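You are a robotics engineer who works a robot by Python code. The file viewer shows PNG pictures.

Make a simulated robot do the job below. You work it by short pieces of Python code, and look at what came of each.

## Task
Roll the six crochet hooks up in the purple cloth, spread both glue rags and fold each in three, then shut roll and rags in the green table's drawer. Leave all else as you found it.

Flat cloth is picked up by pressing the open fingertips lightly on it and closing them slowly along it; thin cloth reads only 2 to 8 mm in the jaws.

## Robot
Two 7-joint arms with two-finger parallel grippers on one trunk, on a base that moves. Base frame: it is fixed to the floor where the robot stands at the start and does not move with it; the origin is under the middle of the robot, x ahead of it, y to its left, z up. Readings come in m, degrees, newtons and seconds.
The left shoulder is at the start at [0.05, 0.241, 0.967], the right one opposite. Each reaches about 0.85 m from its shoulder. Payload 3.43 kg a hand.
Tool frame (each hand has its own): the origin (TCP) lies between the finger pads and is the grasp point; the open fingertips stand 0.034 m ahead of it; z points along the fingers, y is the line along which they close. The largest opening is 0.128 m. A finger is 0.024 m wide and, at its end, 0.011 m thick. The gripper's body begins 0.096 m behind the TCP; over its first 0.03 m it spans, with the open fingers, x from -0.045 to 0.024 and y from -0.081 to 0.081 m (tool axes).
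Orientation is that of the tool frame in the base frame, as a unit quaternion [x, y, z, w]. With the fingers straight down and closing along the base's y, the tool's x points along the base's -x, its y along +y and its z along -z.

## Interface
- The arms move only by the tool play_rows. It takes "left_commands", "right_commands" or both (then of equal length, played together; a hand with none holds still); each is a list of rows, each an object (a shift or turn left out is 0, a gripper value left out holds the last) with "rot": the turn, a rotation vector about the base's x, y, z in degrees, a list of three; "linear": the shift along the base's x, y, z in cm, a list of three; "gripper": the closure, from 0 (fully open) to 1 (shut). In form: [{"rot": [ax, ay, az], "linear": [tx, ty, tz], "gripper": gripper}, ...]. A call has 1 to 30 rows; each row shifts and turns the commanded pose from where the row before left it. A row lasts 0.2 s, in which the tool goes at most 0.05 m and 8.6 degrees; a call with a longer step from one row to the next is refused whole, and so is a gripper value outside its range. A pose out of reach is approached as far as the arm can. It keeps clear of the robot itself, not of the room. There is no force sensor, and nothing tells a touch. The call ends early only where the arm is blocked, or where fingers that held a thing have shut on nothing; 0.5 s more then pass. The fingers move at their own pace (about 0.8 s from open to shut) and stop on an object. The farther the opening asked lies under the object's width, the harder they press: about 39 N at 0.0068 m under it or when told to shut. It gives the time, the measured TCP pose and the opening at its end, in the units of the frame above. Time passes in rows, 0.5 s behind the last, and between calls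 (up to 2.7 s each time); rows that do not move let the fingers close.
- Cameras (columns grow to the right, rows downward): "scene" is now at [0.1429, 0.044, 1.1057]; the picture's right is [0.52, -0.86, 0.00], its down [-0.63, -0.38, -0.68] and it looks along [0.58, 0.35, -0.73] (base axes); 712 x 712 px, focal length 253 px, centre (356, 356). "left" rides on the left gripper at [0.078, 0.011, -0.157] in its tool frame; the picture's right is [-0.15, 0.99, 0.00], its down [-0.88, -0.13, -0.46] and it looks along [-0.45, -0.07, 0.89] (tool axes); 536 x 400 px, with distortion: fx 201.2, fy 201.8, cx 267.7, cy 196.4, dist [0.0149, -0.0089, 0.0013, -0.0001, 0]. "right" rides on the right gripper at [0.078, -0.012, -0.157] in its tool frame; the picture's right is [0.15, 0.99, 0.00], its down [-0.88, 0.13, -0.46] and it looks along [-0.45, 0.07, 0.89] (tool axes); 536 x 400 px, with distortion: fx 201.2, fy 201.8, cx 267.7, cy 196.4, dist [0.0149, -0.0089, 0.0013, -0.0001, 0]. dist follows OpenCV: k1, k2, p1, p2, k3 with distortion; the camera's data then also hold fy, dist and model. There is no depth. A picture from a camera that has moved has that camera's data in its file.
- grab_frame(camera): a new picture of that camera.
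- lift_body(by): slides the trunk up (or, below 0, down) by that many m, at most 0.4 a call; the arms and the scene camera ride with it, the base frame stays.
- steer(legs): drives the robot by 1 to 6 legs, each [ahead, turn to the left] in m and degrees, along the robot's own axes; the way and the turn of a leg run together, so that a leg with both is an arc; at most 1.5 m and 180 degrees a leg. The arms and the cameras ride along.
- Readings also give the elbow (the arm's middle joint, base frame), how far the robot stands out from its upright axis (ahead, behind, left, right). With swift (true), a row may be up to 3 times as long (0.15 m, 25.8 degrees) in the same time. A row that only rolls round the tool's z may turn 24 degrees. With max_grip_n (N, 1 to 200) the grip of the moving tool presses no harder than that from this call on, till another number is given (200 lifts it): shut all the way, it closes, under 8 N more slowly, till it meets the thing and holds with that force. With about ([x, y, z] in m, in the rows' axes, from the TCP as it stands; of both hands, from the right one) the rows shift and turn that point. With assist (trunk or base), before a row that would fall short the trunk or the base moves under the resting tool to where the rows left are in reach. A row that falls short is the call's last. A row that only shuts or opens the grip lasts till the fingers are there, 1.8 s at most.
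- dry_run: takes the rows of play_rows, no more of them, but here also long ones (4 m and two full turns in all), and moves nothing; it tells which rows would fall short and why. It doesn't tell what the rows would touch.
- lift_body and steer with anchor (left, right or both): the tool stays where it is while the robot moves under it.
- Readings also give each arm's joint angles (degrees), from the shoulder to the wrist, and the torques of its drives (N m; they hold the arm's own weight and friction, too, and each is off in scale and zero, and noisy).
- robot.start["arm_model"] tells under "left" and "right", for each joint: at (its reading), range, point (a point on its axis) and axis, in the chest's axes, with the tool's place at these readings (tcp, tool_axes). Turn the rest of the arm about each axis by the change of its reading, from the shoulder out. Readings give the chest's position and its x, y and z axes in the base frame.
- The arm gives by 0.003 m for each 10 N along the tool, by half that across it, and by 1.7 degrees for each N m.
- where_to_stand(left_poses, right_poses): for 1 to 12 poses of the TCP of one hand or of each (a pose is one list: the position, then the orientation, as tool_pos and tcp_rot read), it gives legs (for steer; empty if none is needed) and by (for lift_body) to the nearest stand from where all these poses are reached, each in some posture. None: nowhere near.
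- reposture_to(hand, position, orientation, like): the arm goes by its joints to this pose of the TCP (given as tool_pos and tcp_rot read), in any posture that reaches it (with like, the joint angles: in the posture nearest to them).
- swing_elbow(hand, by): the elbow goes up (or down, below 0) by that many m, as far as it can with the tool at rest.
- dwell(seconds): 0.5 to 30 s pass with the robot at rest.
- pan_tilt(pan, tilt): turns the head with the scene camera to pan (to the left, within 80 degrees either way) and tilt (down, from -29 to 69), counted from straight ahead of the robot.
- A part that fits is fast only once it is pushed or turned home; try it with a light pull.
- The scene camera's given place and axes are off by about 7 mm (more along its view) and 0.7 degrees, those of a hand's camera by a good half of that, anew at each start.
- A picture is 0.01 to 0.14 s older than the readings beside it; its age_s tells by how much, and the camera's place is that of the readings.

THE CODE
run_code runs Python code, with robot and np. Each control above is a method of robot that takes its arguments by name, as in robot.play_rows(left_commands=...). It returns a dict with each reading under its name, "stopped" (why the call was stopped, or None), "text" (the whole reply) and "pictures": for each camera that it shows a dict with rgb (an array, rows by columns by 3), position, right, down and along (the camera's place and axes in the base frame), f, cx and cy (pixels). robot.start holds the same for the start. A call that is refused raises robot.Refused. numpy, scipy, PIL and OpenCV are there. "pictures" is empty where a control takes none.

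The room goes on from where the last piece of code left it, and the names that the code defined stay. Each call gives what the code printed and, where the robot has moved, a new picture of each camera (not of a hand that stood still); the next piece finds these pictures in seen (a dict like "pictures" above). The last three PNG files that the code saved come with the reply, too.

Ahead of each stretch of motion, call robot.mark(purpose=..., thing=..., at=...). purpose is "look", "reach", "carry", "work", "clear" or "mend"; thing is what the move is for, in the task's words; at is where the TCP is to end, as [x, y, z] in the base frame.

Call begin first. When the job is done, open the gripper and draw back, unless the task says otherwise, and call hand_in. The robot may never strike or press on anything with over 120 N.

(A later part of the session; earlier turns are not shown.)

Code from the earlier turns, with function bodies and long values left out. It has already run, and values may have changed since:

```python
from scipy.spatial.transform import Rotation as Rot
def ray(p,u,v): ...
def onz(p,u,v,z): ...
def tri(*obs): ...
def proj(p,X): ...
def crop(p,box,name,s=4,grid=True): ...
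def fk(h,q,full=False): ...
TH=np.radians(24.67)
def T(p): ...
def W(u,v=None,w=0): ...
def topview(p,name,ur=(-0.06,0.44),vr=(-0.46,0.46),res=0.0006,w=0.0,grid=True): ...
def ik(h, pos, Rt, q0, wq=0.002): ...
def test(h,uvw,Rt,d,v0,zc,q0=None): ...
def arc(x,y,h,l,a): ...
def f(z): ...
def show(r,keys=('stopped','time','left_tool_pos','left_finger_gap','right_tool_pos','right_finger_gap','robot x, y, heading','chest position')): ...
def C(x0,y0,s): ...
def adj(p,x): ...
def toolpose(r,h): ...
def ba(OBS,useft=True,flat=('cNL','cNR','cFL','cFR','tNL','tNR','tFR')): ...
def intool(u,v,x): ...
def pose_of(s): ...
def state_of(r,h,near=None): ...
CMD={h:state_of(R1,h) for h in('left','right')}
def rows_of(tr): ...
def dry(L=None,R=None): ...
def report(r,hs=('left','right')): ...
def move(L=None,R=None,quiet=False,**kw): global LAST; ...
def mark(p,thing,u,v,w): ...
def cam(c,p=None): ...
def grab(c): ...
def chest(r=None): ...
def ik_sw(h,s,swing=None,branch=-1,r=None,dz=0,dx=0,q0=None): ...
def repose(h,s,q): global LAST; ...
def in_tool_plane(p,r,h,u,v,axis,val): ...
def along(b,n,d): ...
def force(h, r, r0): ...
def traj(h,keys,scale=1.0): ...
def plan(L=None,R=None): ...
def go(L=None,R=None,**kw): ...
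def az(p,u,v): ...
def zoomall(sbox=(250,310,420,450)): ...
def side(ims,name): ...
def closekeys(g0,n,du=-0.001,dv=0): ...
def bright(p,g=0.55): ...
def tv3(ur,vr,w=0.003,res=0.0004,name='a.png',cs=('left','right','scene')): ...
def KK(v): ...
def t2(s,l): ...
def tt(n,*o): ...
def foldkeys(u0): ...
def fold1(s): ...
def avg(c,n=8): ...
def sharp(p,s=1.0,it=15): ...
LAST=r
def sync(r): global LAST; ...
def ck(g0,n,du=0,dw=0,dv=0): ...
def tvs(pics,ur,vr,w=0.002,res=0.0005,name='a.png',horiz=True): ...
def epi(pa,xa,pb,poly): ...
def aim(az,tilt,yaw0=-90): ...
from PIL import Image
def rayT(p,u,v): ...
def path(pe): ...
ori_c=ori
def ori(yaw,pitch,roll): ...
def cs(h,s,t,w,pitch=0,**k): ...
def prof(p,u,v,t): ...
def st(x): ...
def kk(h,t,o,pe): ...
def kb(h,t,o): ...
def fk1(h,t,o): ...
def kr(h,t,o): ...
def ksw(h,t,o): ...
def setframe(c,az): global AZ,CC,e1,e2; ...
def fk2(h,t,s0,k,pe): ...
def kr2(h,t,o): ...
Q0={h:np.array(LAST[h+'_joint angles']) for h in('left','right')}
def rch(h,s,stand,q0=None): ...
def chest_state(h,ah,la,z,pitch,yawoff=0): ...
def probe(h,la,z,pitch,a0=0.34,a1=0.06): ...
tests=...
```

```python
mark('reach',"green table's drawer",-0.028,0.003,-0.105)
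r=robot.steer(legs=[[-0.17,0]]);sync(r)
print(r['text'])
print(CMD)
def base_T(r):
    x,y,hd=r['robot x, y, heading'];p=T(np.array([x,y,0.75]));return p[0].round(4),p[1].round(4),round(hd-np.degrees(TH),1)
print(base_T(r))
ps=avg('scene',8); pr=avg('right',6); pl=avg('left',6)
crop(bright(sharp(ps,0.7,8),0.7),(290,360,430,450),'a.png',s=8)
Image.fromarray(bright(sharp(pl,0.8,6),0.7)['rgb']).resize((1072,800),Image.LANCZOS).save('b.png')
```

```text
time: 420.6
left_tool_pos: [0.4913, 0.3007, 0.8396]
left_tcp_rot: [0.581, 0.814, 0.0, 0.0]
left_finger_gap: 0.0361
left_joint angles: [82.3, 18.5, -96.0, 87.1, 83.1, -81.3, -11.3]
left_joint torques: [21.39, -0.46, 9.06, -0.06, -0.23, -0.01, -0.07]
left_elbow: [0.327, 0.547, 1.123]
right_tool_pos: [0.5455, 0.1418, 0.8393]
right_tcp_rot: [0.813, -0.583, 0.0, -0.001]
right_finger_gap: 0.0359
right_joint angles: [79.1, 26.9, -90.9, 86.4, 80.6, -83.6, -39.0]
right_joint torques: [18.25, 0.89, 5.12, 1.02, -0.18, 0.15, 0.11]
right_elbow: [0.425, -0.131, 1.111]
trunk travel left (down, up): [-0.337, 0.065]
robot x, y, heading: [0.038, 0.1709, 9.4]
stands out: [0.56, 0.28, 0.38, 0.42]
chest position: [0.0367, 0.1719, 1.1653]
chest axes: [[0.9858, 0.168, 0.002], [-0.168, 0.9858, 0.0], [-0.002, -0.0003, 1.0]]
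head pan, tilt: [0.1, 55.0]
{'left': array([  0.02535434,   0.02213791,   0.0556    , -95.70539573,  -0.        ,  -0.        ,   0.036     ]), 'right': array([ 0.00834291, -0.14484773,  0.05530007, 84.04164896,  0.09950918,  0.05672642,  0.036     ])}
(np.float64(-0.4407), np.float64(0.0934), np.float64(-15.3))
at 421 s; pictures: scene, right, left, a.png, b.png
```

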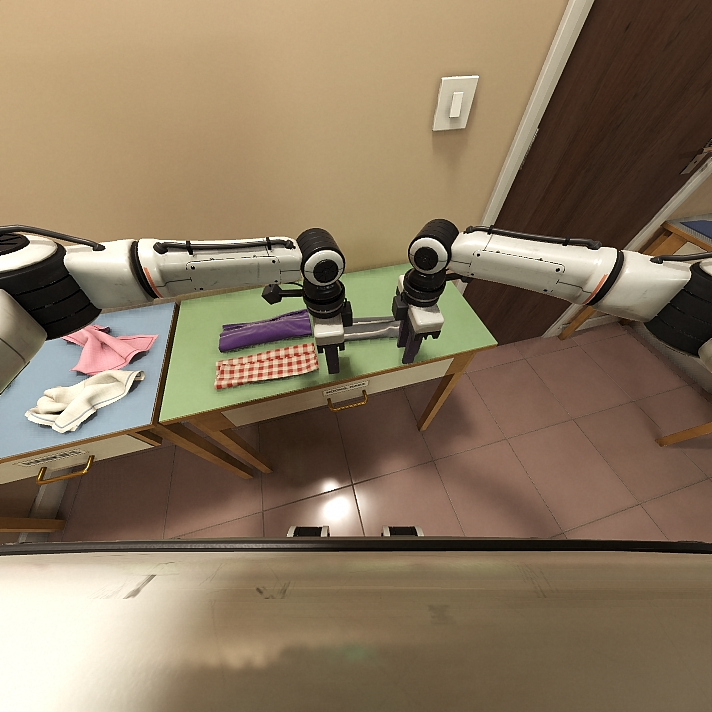

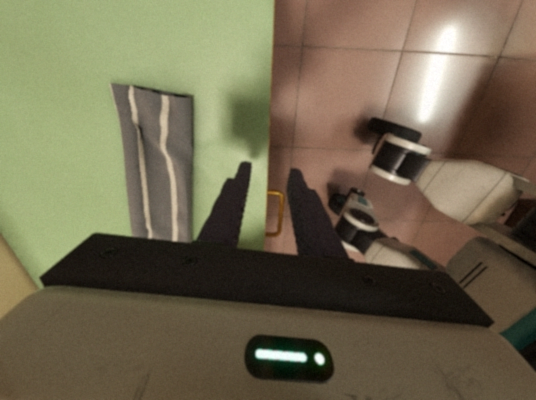

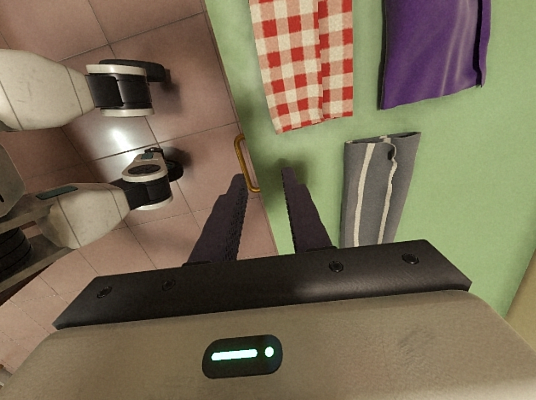

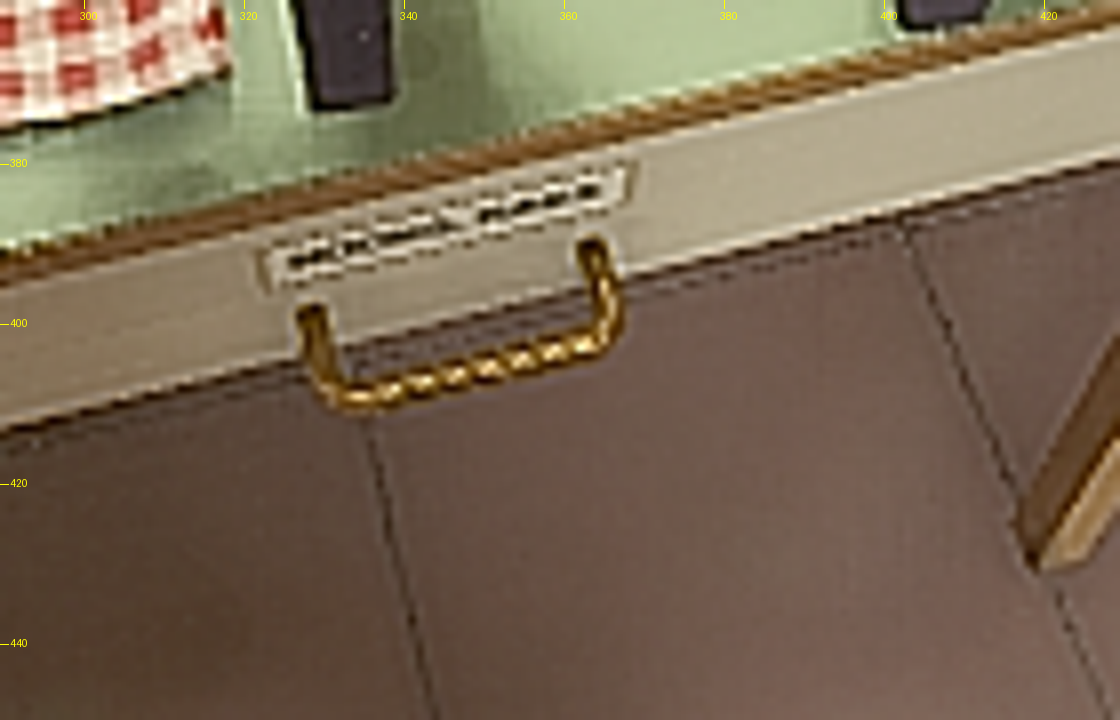

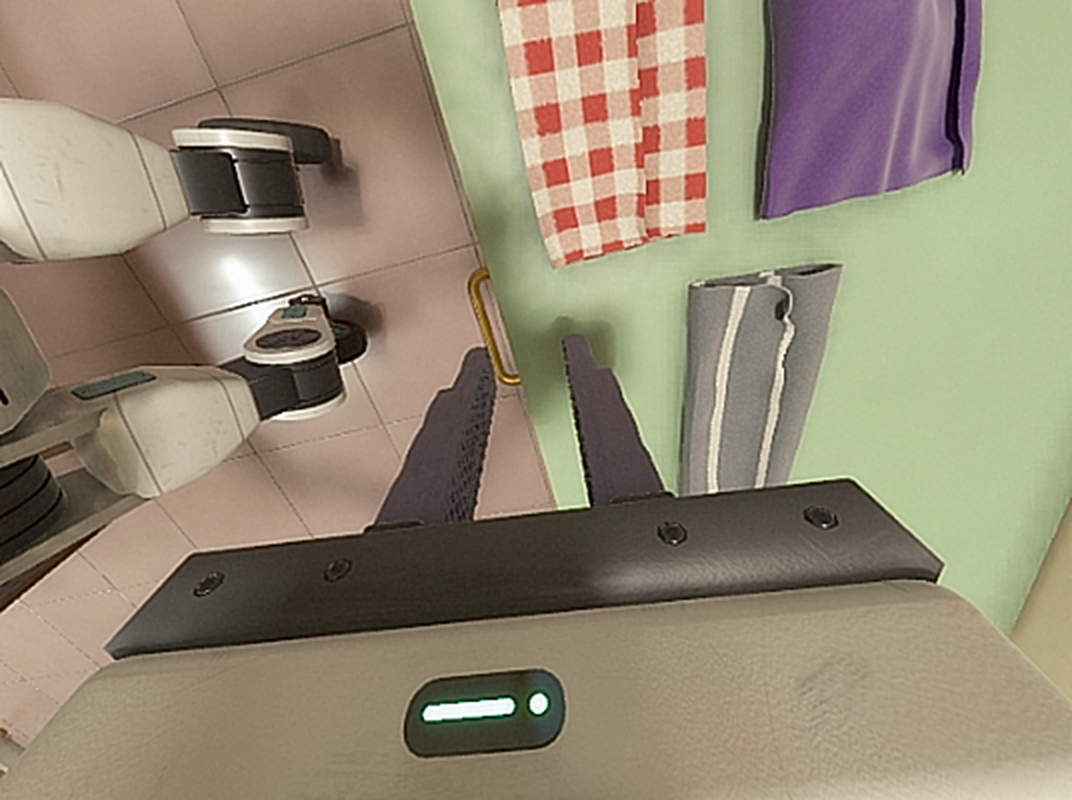

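```python
crop(bright(sharp(pl,0.8,8),0.7),(215,120,285,205),'a.png',s=10)
crop(bright(sharp(pr,1.2,14),0.7),(245,175,305,245),'b.png',s=10)
A_=tt('left bend',(ps,331,408),(pl,236.5,138.5),(pr,279.5,232))
B_=tt('right bend',(ps,365,401),(pl,252.5,189),(pr,282.5,193.5))
print(epi(ps,(348,405.8),pl,[(236.5,142),(251,186)]),epi(ps,(348,405.8),pr,[(283,196),(280.5,230)]))
tvs([bright(sharp(ps,0.7,8),0.7),bright(pl,0.7),bright(sharp(pr,1.2,10),0.7)],(-0.04,0.30),(-0.26,0.33),res=0.001,name='c.png',w=0.002)
```

```text
left bend [-0.0175  0.0449 -0.0957] [0.004, 0.0013, 0.0048]
right bend [-0.0186 -0.0489 -0.0949] [0.0012, 0.0021, 0.0028]
(array([-0.0184,  0.0003, -0.097 ]), [0.0001, 0.0001]) (array([-0.0223,  0.001 , -0.088 ]), [0.0, 0.0])
at 421 s; pictures: a.png, b.png, c.png
```

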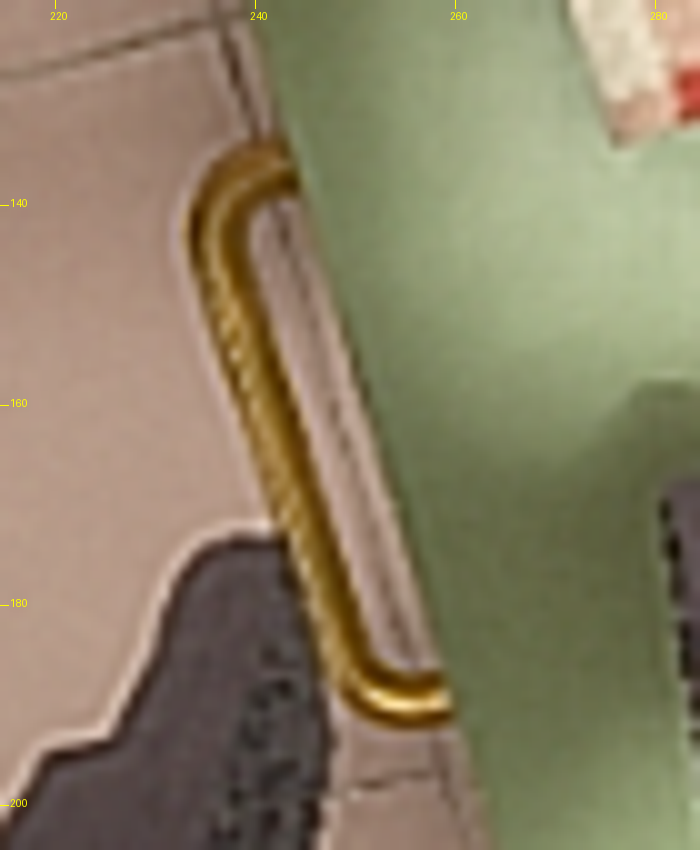

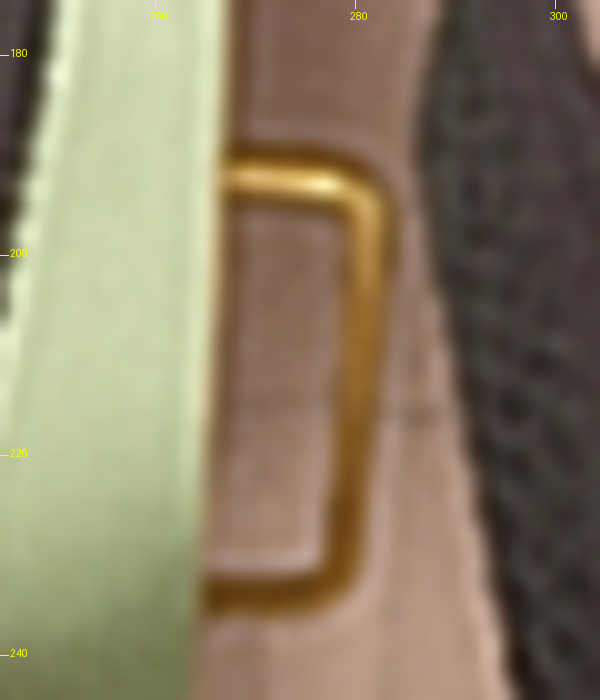

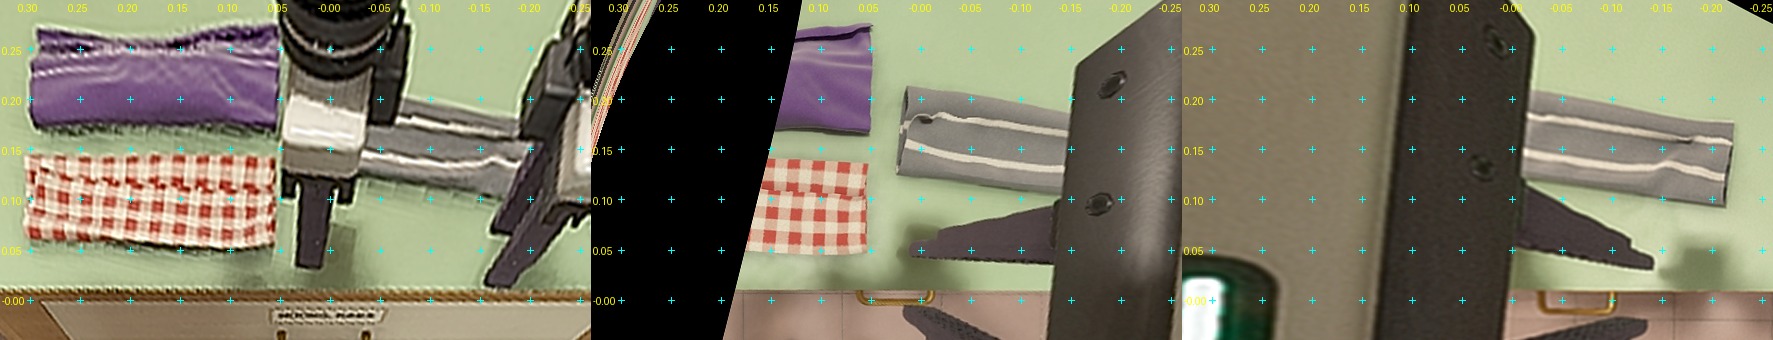

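```python
print(epi(ps,(348,405.8),pl,[(236.3,143),(249.3,184)]),epi(ps,(348,405.8),pr,[(281.7,196),(279,230)]))
BAR=np.array([-0.022,0.0,-0.091])
def onbar(pitch,depth,du=0,**k):
    p=np.radians(pitch);return dict(u=BAR[0]+du+depth*np.sin(p),v=BAR[1],w=BAR[2]-depth*np.cos(p),yaw=90,pitch=pitch,roll=0,**k)
KR=[(5,dict(u=-0.045,v=-0.04,w=0.015,yaw=89,pitch=12,gap=0.026)),(5,onbar(16,-0.025,-0.001))]
KL=[(9,dict(u=0.195,v=0.173,w=0.075,yaw=-90,pitch=0,roll=0,gap=0.085))]
mark('reach',"green table's drawer: handle",-0.018,0.0,-0.107)
r=go(L=KL,R=KR)
ps=avg('scene',6); pr=avg('right',6); pl=avg('left',6)
crop(bright(sharp(pr,1.2,14),0.6),(210,110,330,250),'b.png',s=7)
crop(bright(sharp(ps,0.7,8),0.7),(300,350,420,440),'a.png',s=8)
print(proj(pr,W(np.array([[-0.022,-0.04,-0.091],[-0.022,0.0,-0.091],[-0.022,0.04,-0.091]]))))
```

```text
(array([-0.0194,  0.0004, -0.0948]), [0.0, 0.0]) (array([-0.02  ,  0.0005, -0.0933]), [0.0, 0.0])
left tip [0.1958 0.1728 0.0742] ypr [-90.3   0.    0.2] gap 0.0853 | err mm [ 0.8 -0.2 -0.8] q [ 84  29 -92  60  88 -83 -44] tq [23.44, -0.01, 7.31, 0.03, -0.2, 0.08, -0.1]
right tip [-0.029   0.     -0.0681] ypr [90.1 16.  -0.1] gap 0.0270 | err mm [ 0.9  0.  -1.1] q [  65   12 -104   95   47  -71  -11] tq [14.54, -1.75, 4.52, 2.72, -0.42, 0.05, 0.13]
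t 423.0 chest z 1.1651 stopped None
[[273.73105531 130.62296592]
 [268.13650662 167.61620281]
 [263.39123463 198.9819534 ]]
at 423 s; pictures: scene, right, left, b.png, a.png
```

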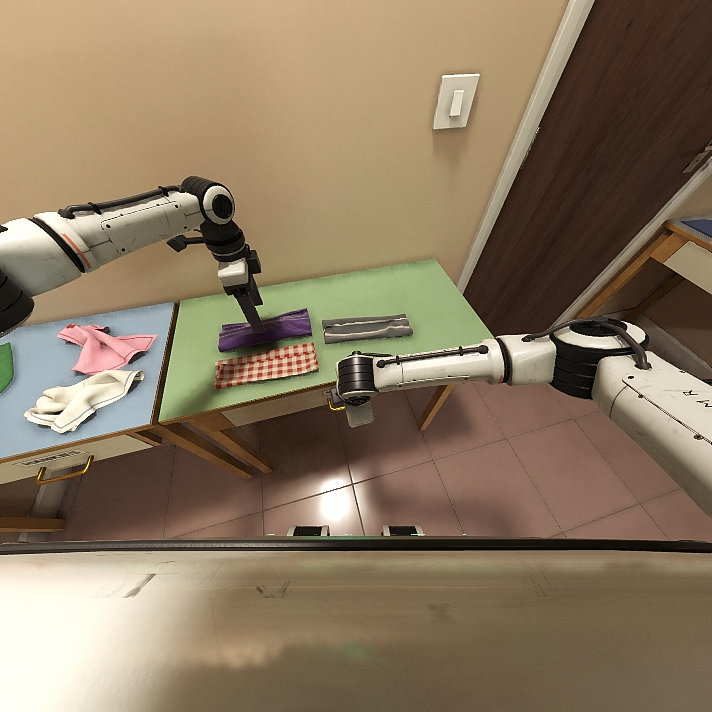

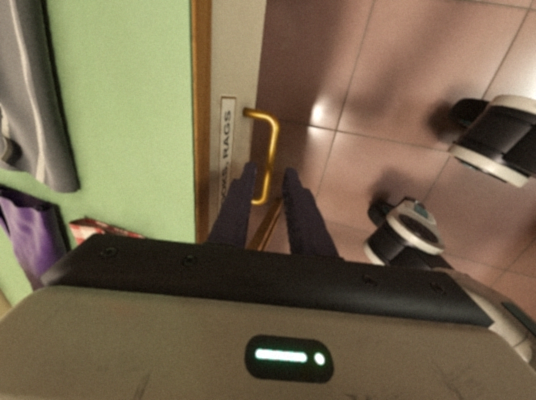

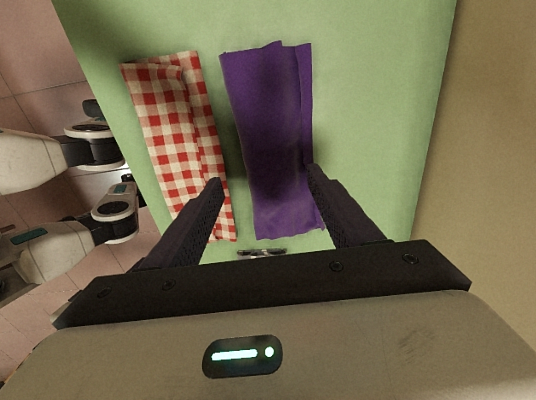

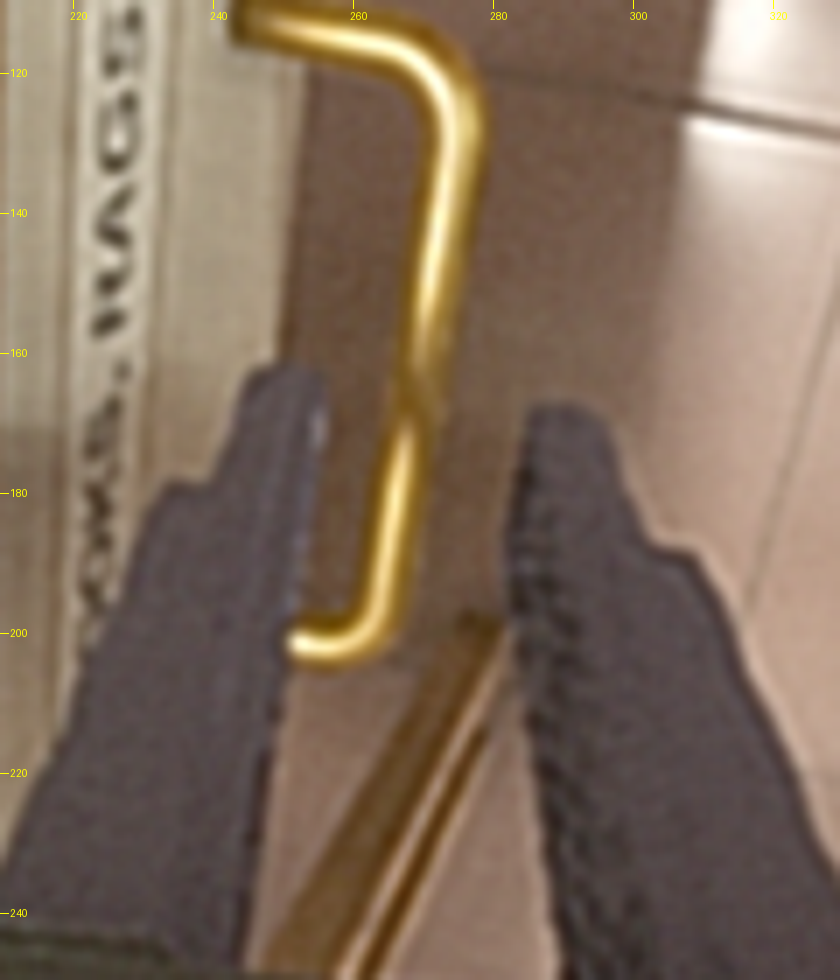

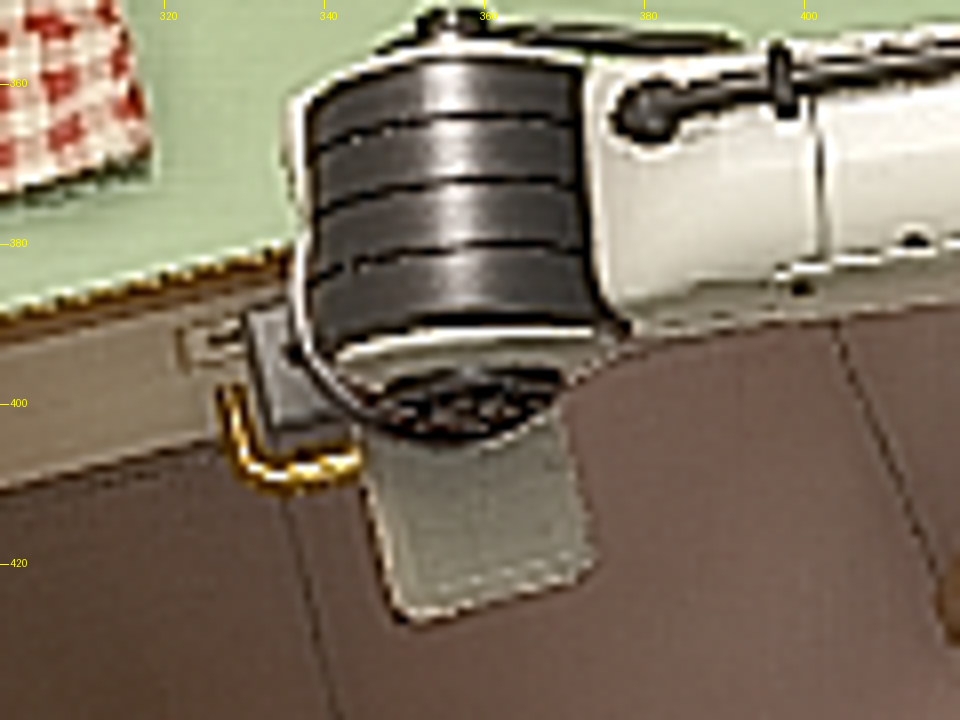

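```python
BAR=np.array([-0.0215,0.0,-0.093])
r=go(R=[(4,onbar(16,0.017)),(1,dict(gap=0.0))],max_grip_n=60)
r_grip=r
assert 0.004<r['right_finger_gap']<0.013
mark('work',"green table's drawer: pull it open",-0.24,0.0,-0.11)
r=go(R=[(2,onbar(16,0.017,-0.008))])
lag=state_of(r,'right',90)[0]-CMD['right'][0];print('lag',lag,force('right',r,r_grip))
if lag<0.005:
    r=go(R=[(9,onbar(10,0.017,-0.16))])
    lag=state_of(r,'right',90)[0]-CMD['right'][0];print('lag',lag,force('right',r,r_grip))
ps=avg('scene',6); pr=avg('right',4)
crop(bright(sharp(ps,0.7,8),0.7),(190,290,520,520),'a.png',s=4)
```

```text
right tip [-0.0162 -0.0006 -0.1103] ypr [90.6 15.9 -0.1] gap 0.0096 | err mm [ 0.7 -0.6 -1. ] q [  61   10 -105   85   45  -65  -15] tq [16.69, -2.63, 4.93, 2.0, -0.55, 0.28, 0.26]
t 424.9 chest z 1.1651 stopped None
right tip [-0.0197 -0.0005 -0.1103] ypr [90.6 16.3  0. ] gap 0.0096 | err mm [ 5.1 -0.5 -1. ] q [  61   10 -105   87   44  -65  -14] tq [12.16, -1.28, 3.77, 3.47, 0.64, -0.36, 0.35]
t 425.6 chest z 1.1651 stopped None
lag 0.005064393109651431 [7.1 1.5 0.6]
at 426 s; pictures: scene, right, a.png
```

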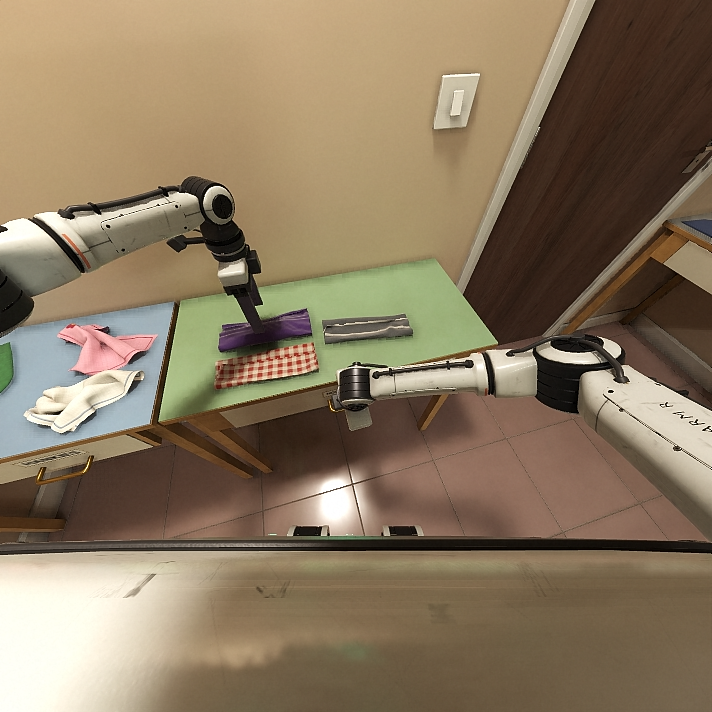

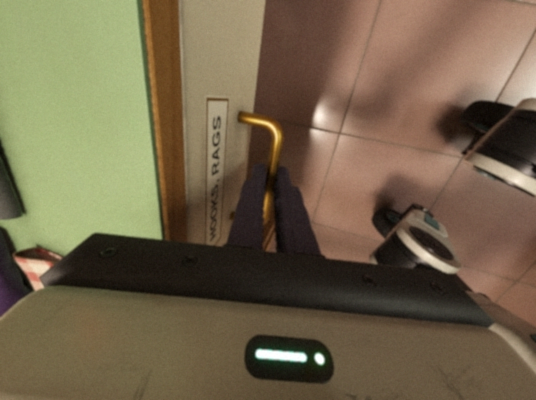

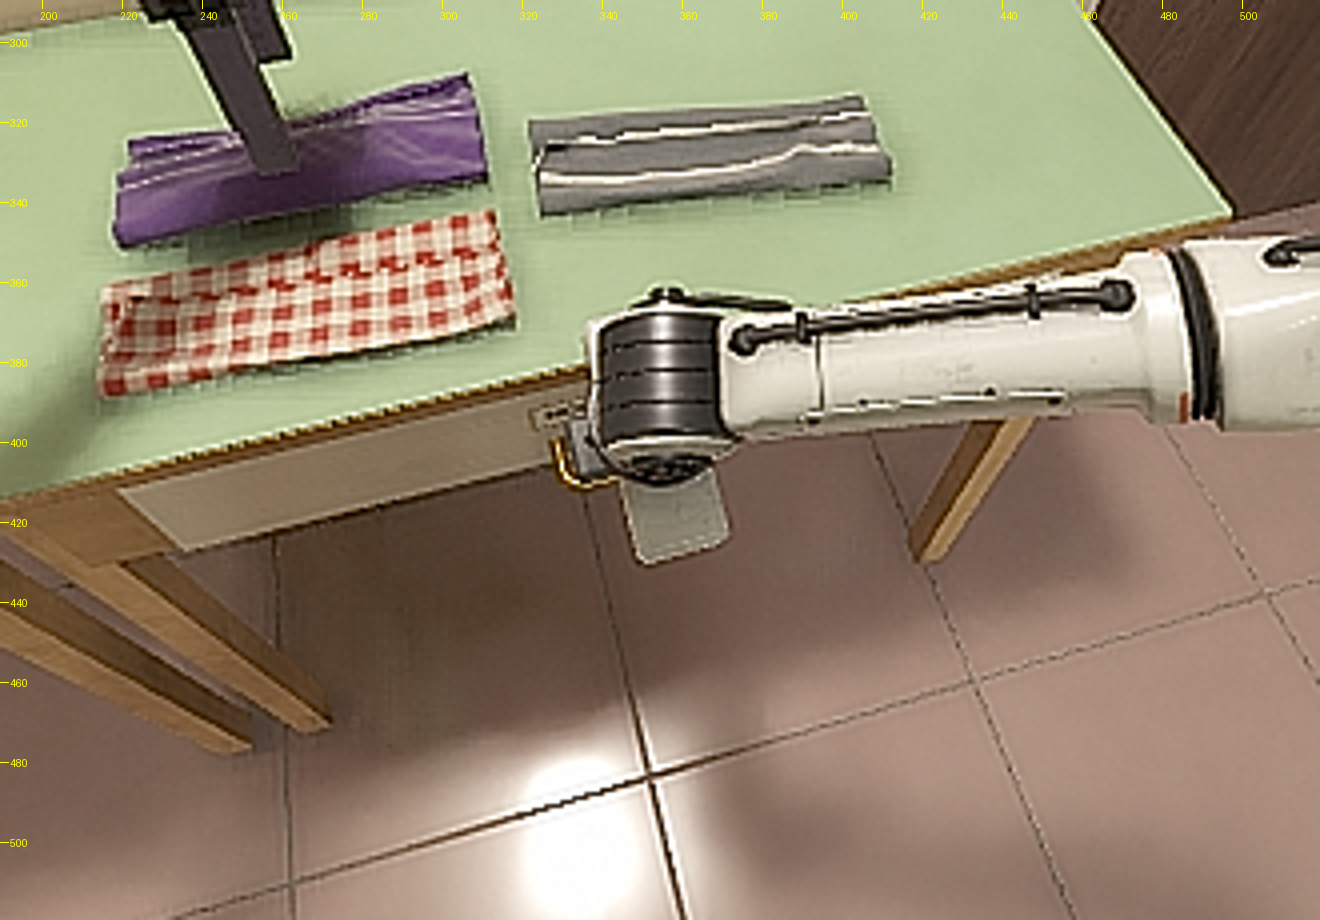

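```python
r=go(R=[(2,onbar(16,0.017,-0.024))])
lag=state_of(r,'right',90)[0]-CMD['right'][0];print('lag',lag,force('right',r,r_grip))
if lag<0.012:
    r=go(R=[(8,onbar(10,0.017,-0.17))])
    lag=state_of(r,'right',90)[0]-CMD['right'][0];print('lag',lag,force('right',r,r_grip))
ps=avg('scene',6); pr=avg('right',4)
crop(bright(sharp(ps,0.7,8),0.7),(190,290,520,520),'a.png',s=4)
```

```text
right tip [-0.0352 -0.0006 -0.1103] ypr [90.6 16.5 -0. ] gap 0.0096 | err mm [ 5.6 -0.6 -1. ] q [  60   12 -106   90   42  -67  -11] tq [11.07, -1.74, 3.72, 4.51, 0.74, -0.15, 0.4]
t 426.3 chest z 1.1651 stopped None
lag 0.005627611504842672 [ 9.   0.7 -0.1]
right tip [-0.1822 -0.0006 -0.1101] ypr [90.6 11.  -0.3] gap 0.0096 | err mm [ 6.3 -0.6 -0.3] q [  55   18 -112  112   34  -78    4] tq [7.58, -0.99, 2.61, 5.55, 1.22, 0.17, 0.45]
t 428.3 chest z 1.1653 stopped None
lag 0.0062992939638254475 [12.9  0.5  1.1]
at 428 s; pictures: scene, right, a.png
```

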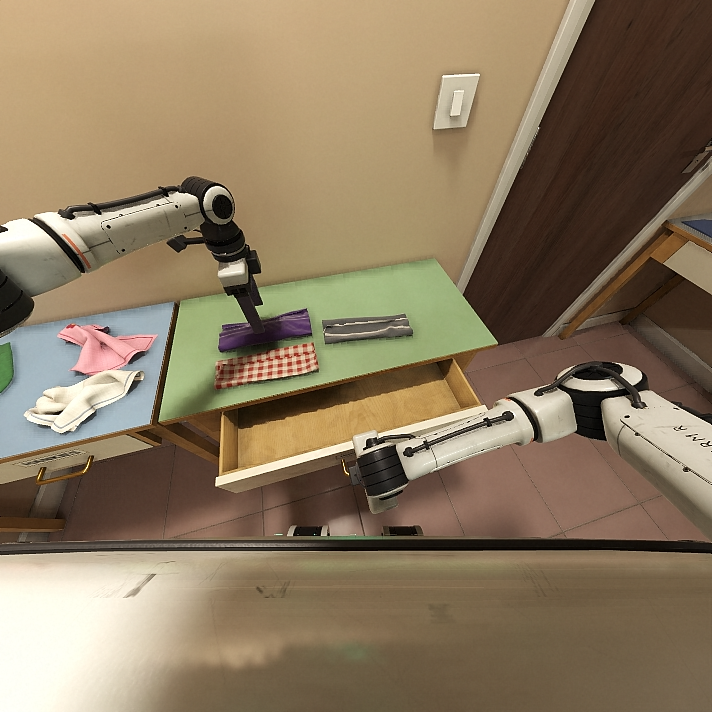

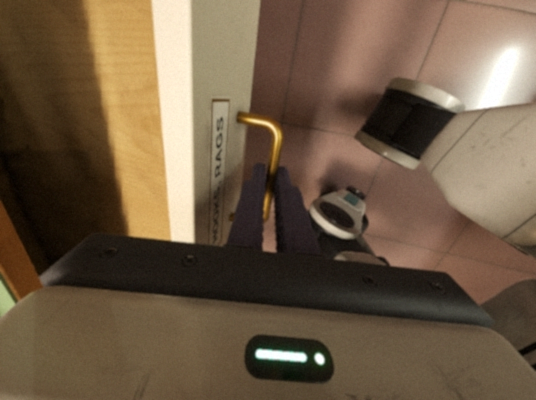

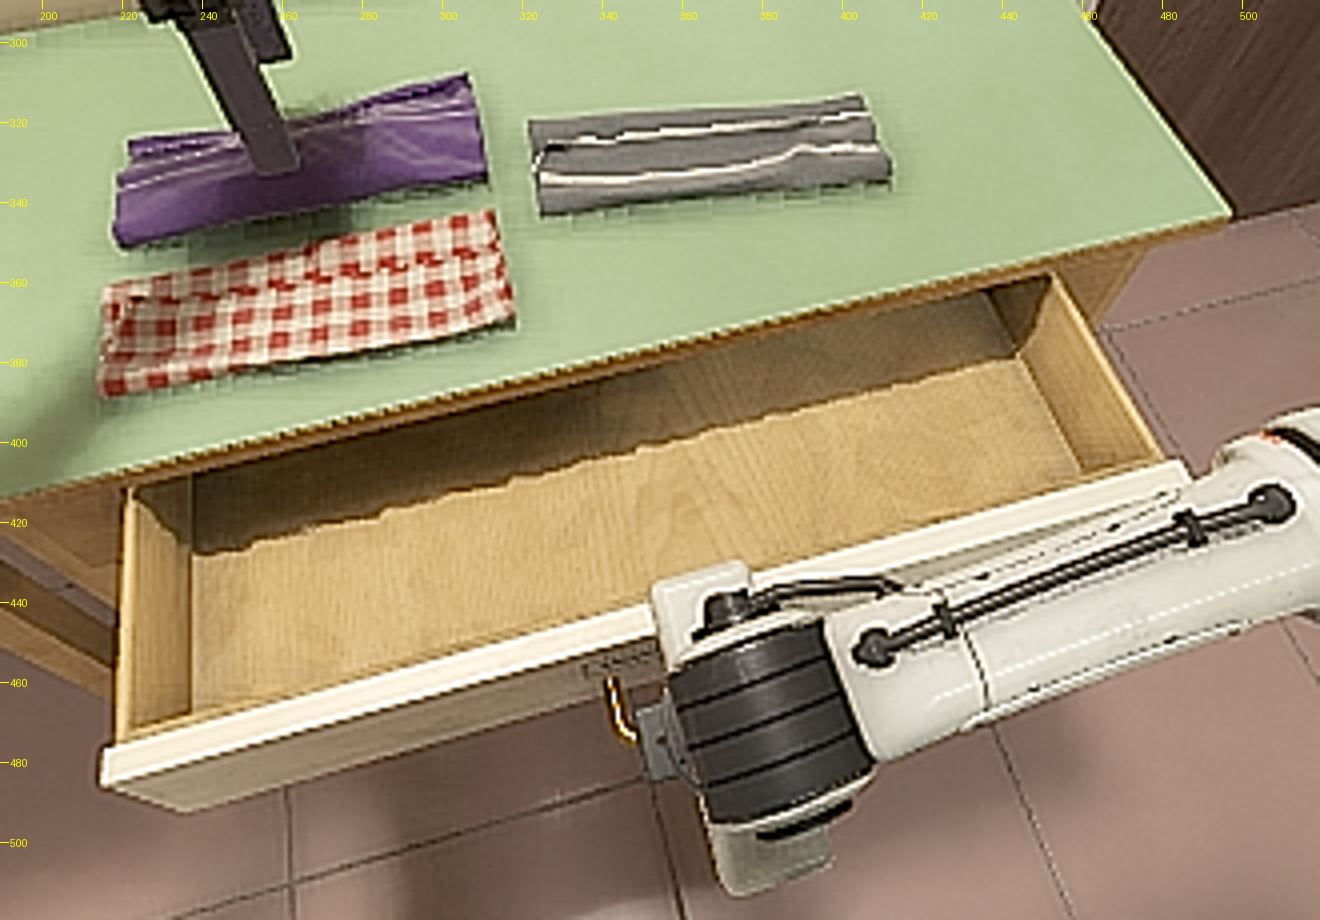

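```python
r=go(R=[(2,onbar(8.5,0.017,-0.198))])
lag=state_of(r,'right',90)[0]-CMD['right'][0];print('lag',lag,force('right',r,r_grip))
if lag<0.010:
    r=go(R=[(2,onbar(7,0.017,-0.226))])
    lag=state_of(r,'right',90)[0]-CMD['right'][0];print('lag',lag,force('right',r,r_grip))
ps=avg('scene',6); pr=avg('right',4)
crop(bright(sharp(ps,0.7,8),0.7),(190,290,520,540),'a.png',s=4)
```

```text
right tip [-0.2106 -0.0006 -0.11  ] ypr [90.5  9.4 -0.2] gap 0.0096 | err mm [ 6.4 -0.6 -0.2] q [  53   19 -113  115   33  -80    5] tq [6.26, -1.51, 2.04, 4.96, 1.36, 0.17, 0.47]
t 429.1 chest z 1.1653 stopped None
lag 0.00639796775868981 [13.  -1.2  5.2]
right tip [-0.2389 -0.0006 -0.11  ] ypr [90.5  8.  -0.3] gap 0.0096 | err mm [ 6.5 -0.6 -0.1] q [  52   19 -115  118   32  -81    8] tq [5.31, -0.59, 1.85, 5.38, 1.31, 0.38, 0.35]
t 429.9 chest z 1.1649 stopped None
lag 0.006525070993283921 [14.6 -0.6  4.8]
at 430 s; pictures: scene, right, a.png
```

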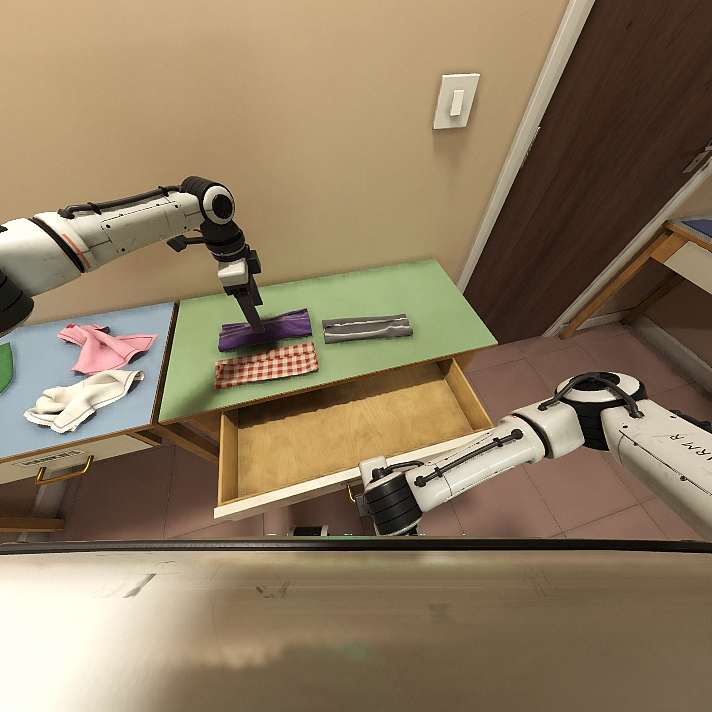

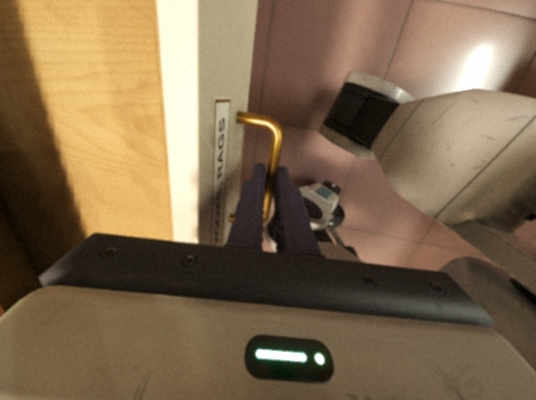

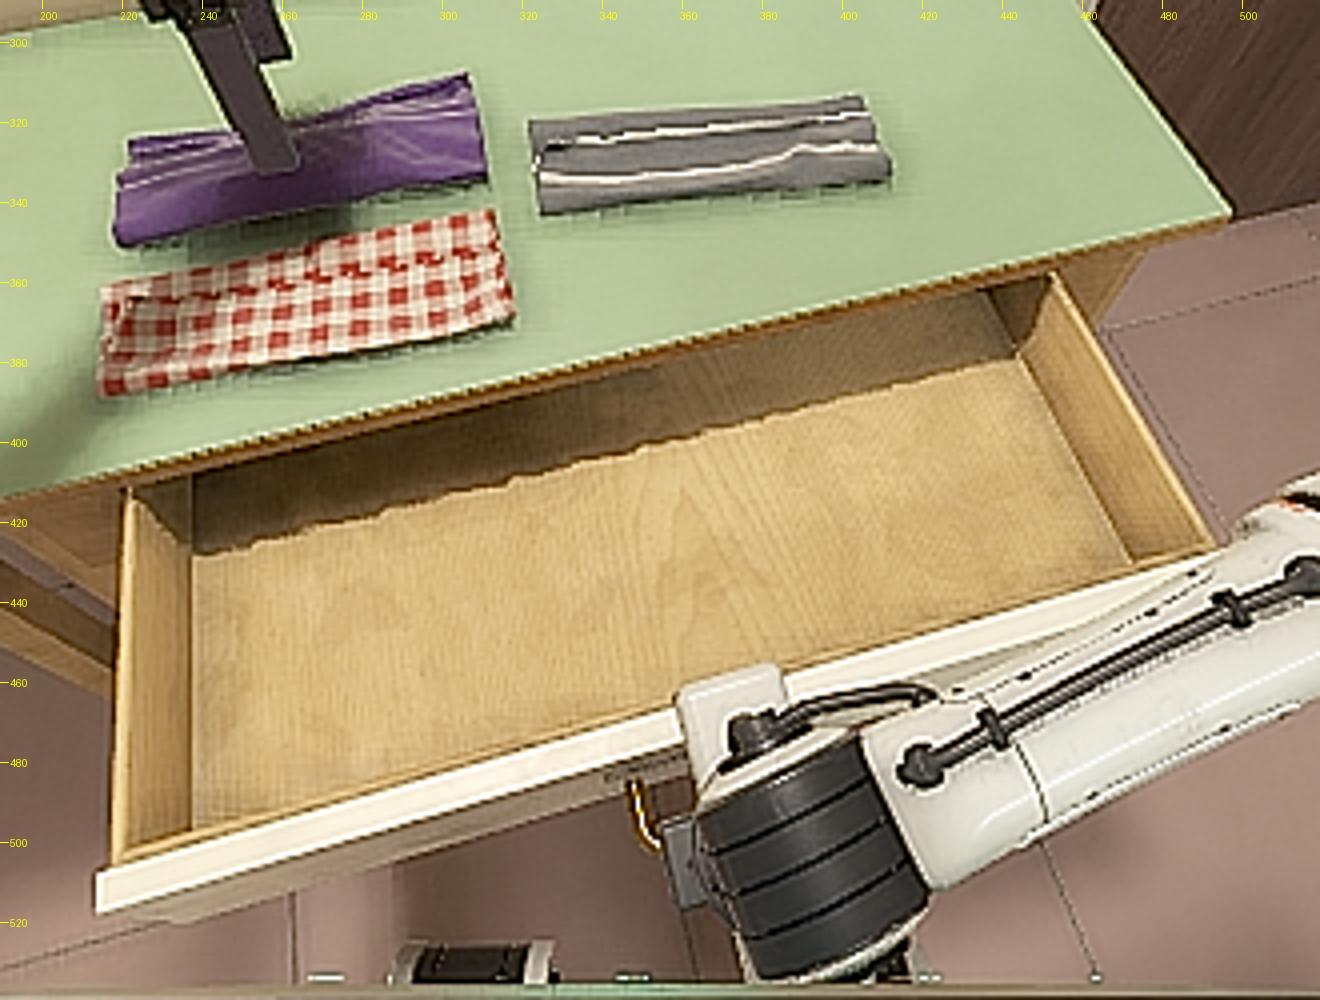

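```python
ps=avg('scene',10); pl=avg('left',10); pr=avg('right',8)
print('front top near edge',epi(ps,(330,482.5),pr,[(203,5),(199,100),(196,230)]))
print('front top far edge',epi(ps,(330,474.5),pr,[(157,5),(163,100),(171,230)]))
for w_ in [-0.02,-0.03]:
    print(w_,[T(onz(ps,*px,0.75+w_)).round(3) for px in [(213.5,517),(213.5,508),(220.5,503),(222.5,413),(450.5,359),(490,426)]])
def onv(p,u,v,vv):
    o,d=rayT(p,u,v);return (o+d*(vv-o[1])/d[1]).round(3)
for w_ in [-0.10,-0.11,-0.12]:
    print(w_,[T(onz(ps,*px,0.75+w_)).round(3) for px in [(237,410),(237,496),(437,363),(472,429)]])
crop(bright(sharp(pl,0.8,8),0.55),(195,25,345,255),'b.png',s=5)
tvs([bright(sharp(ps,0.7,8),0.6),bright(sharp(pl,0.8,6),0.55)],(0.03,0.30),(0.02,0.33),res=0.0005,name='a.png',w=0.008)
```

```text
front top near edge (array([-0.1779,  0.0818, -0.1006]), [0.012, 0.012])
front top far edge (array([-0.1626,  0.0747, -0.0814]), [0.0154, 0.0154])
-0.02 [array([-0.203,  0.304, -0.02 ]), array([-0.188,  0.304, -0.02 ]), array([-0.182,  0.292, -0.02 ]), array([ 0.006,  0.293, -0.02 ]), array([ 0.007, -0.292, -0.02 ]), array([-0.185, -0.292, -0.02 ])]
-0.03 [array([-0.201,  0.308, -0.03 ]), array([-0.186,  0.309, -0.03 ]), array([-0.18 ,  0.296, -0.03 ]), array([ 0.012,  0.298, -0.03 ]), array([ 0.012, -0.299, -0.03 ]), array([-0.183, -0.298, -0.03 ])]
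-0.1 [array([ 0.048,  0.29 , -0.1  ]), array([-0.162,  0.291, -0.1  ]), array([ 0.047, -0.296, -0.1  ]), array([-0.163, -0.293, -0.1  ])]
-0.11 [array([ 0.054,  0.293, -0.11 ]), array([-0.16 ,  0.294, -0.11 ]), array([ 0.053, -0.301, -0.11 ]), array([-0.161, -0.298, -0.11 ])]
-0.12 [array([ 0.059,  0.297, -0.12 ]), array([-0.157,  0.298, -0.12 ]), array([ 0.058, -0.307, -0.12 ]), array([-0.159, -0.304, -0.12 ])]
at 430 s; pictures: b.png, a.png
```

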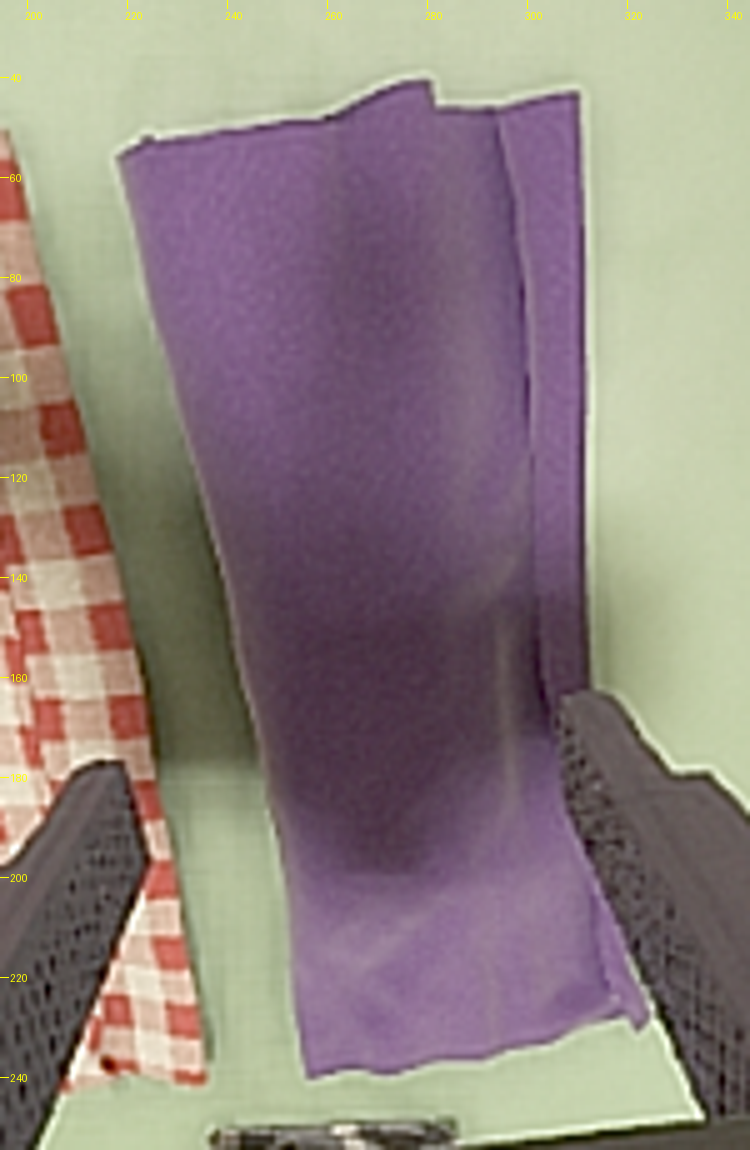

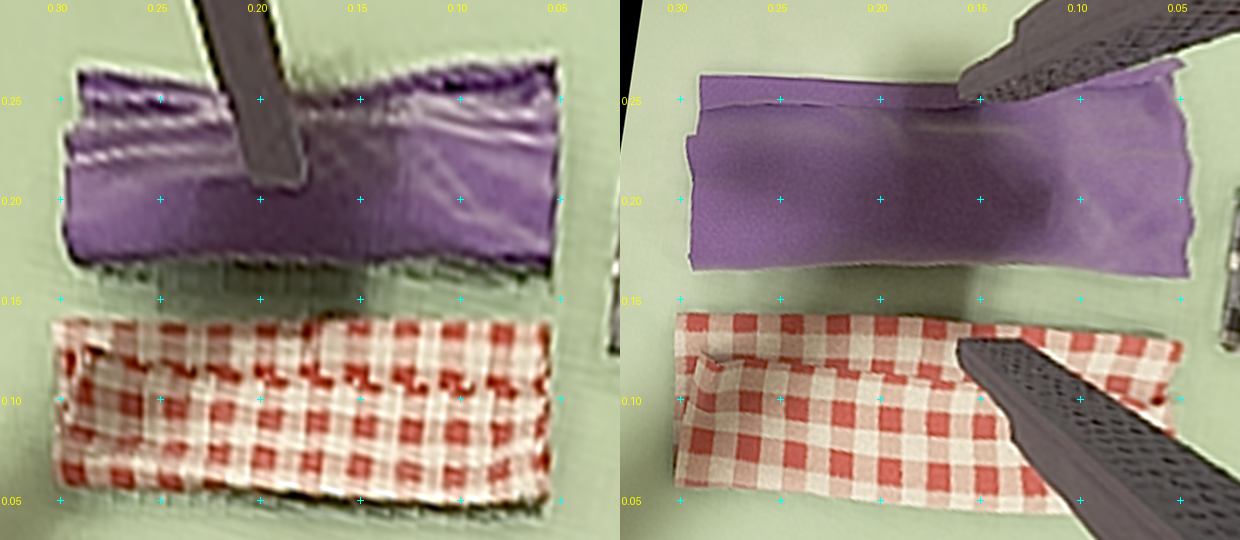

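```python
KR=[(1,dict(u=-0.2405)),(3,dict(gap=0.022)),(4,dict(u=-0.243,w=-0.04,pitch=3)),(2,dict(u=-0.235,w=0.005,v=-0.01,pitch=0,yaw=85)),(9,dict(u=-0.06,v=-0.17,w=0.07,yaw=10,gap=0.036))]
KL=[(8,{}),(4,dict(u=0.2035,v=0.175,w=0.036,gap=0.082)),(6,dict(w=0.0028))]
mark('reach','roll of crochet hooks in the purple cloth',0.2035,0.175,0.003)
r=go(L=KL,R=KR)
ps=avg('scene',8); pl=avg('left',8); pr=avg('right',8)
crop(bright(sharp(pl,0.8,8),0.5),(170,15,370,255),'b.png',s=5)
Image.fromarray(bright(sharp(pr,1.2,10),0.8)['rgb']).resize((1072,800),Image.LANCZOS).save('c.png')
crop(bright(sharp(ps,0.7,8),0.7),(190,290,520,540),'a.png',s=4)
```

```text
left tip [0.2044 0.1744 0.0022] ypr [-90.   -0.1   0.1] gap 0.0822 | err mm [ 0.9 -0.6 -0.6] q [ 76  25 -92  50  85 -76 -49] tq [23.27, 0.12, 6.61, -0.15, -0.13, -0.06, -0.08]
right tip [-0.0589 -0.1704  0.0695] ypr [10.1  0.1  0.2] gap 0.0346 | err mm [ 1.1 -0.4 -0.5] q [ 68  39 -76 105  73 -94  39] tq [15.76, 1.8, 4.96, 2.23, -0.09, 0.05, 0.15]
t 435.1 chest z 1.1656 stopped None
at 435 s; pictures: scene, right, left, b.png, c.png, a.png
```

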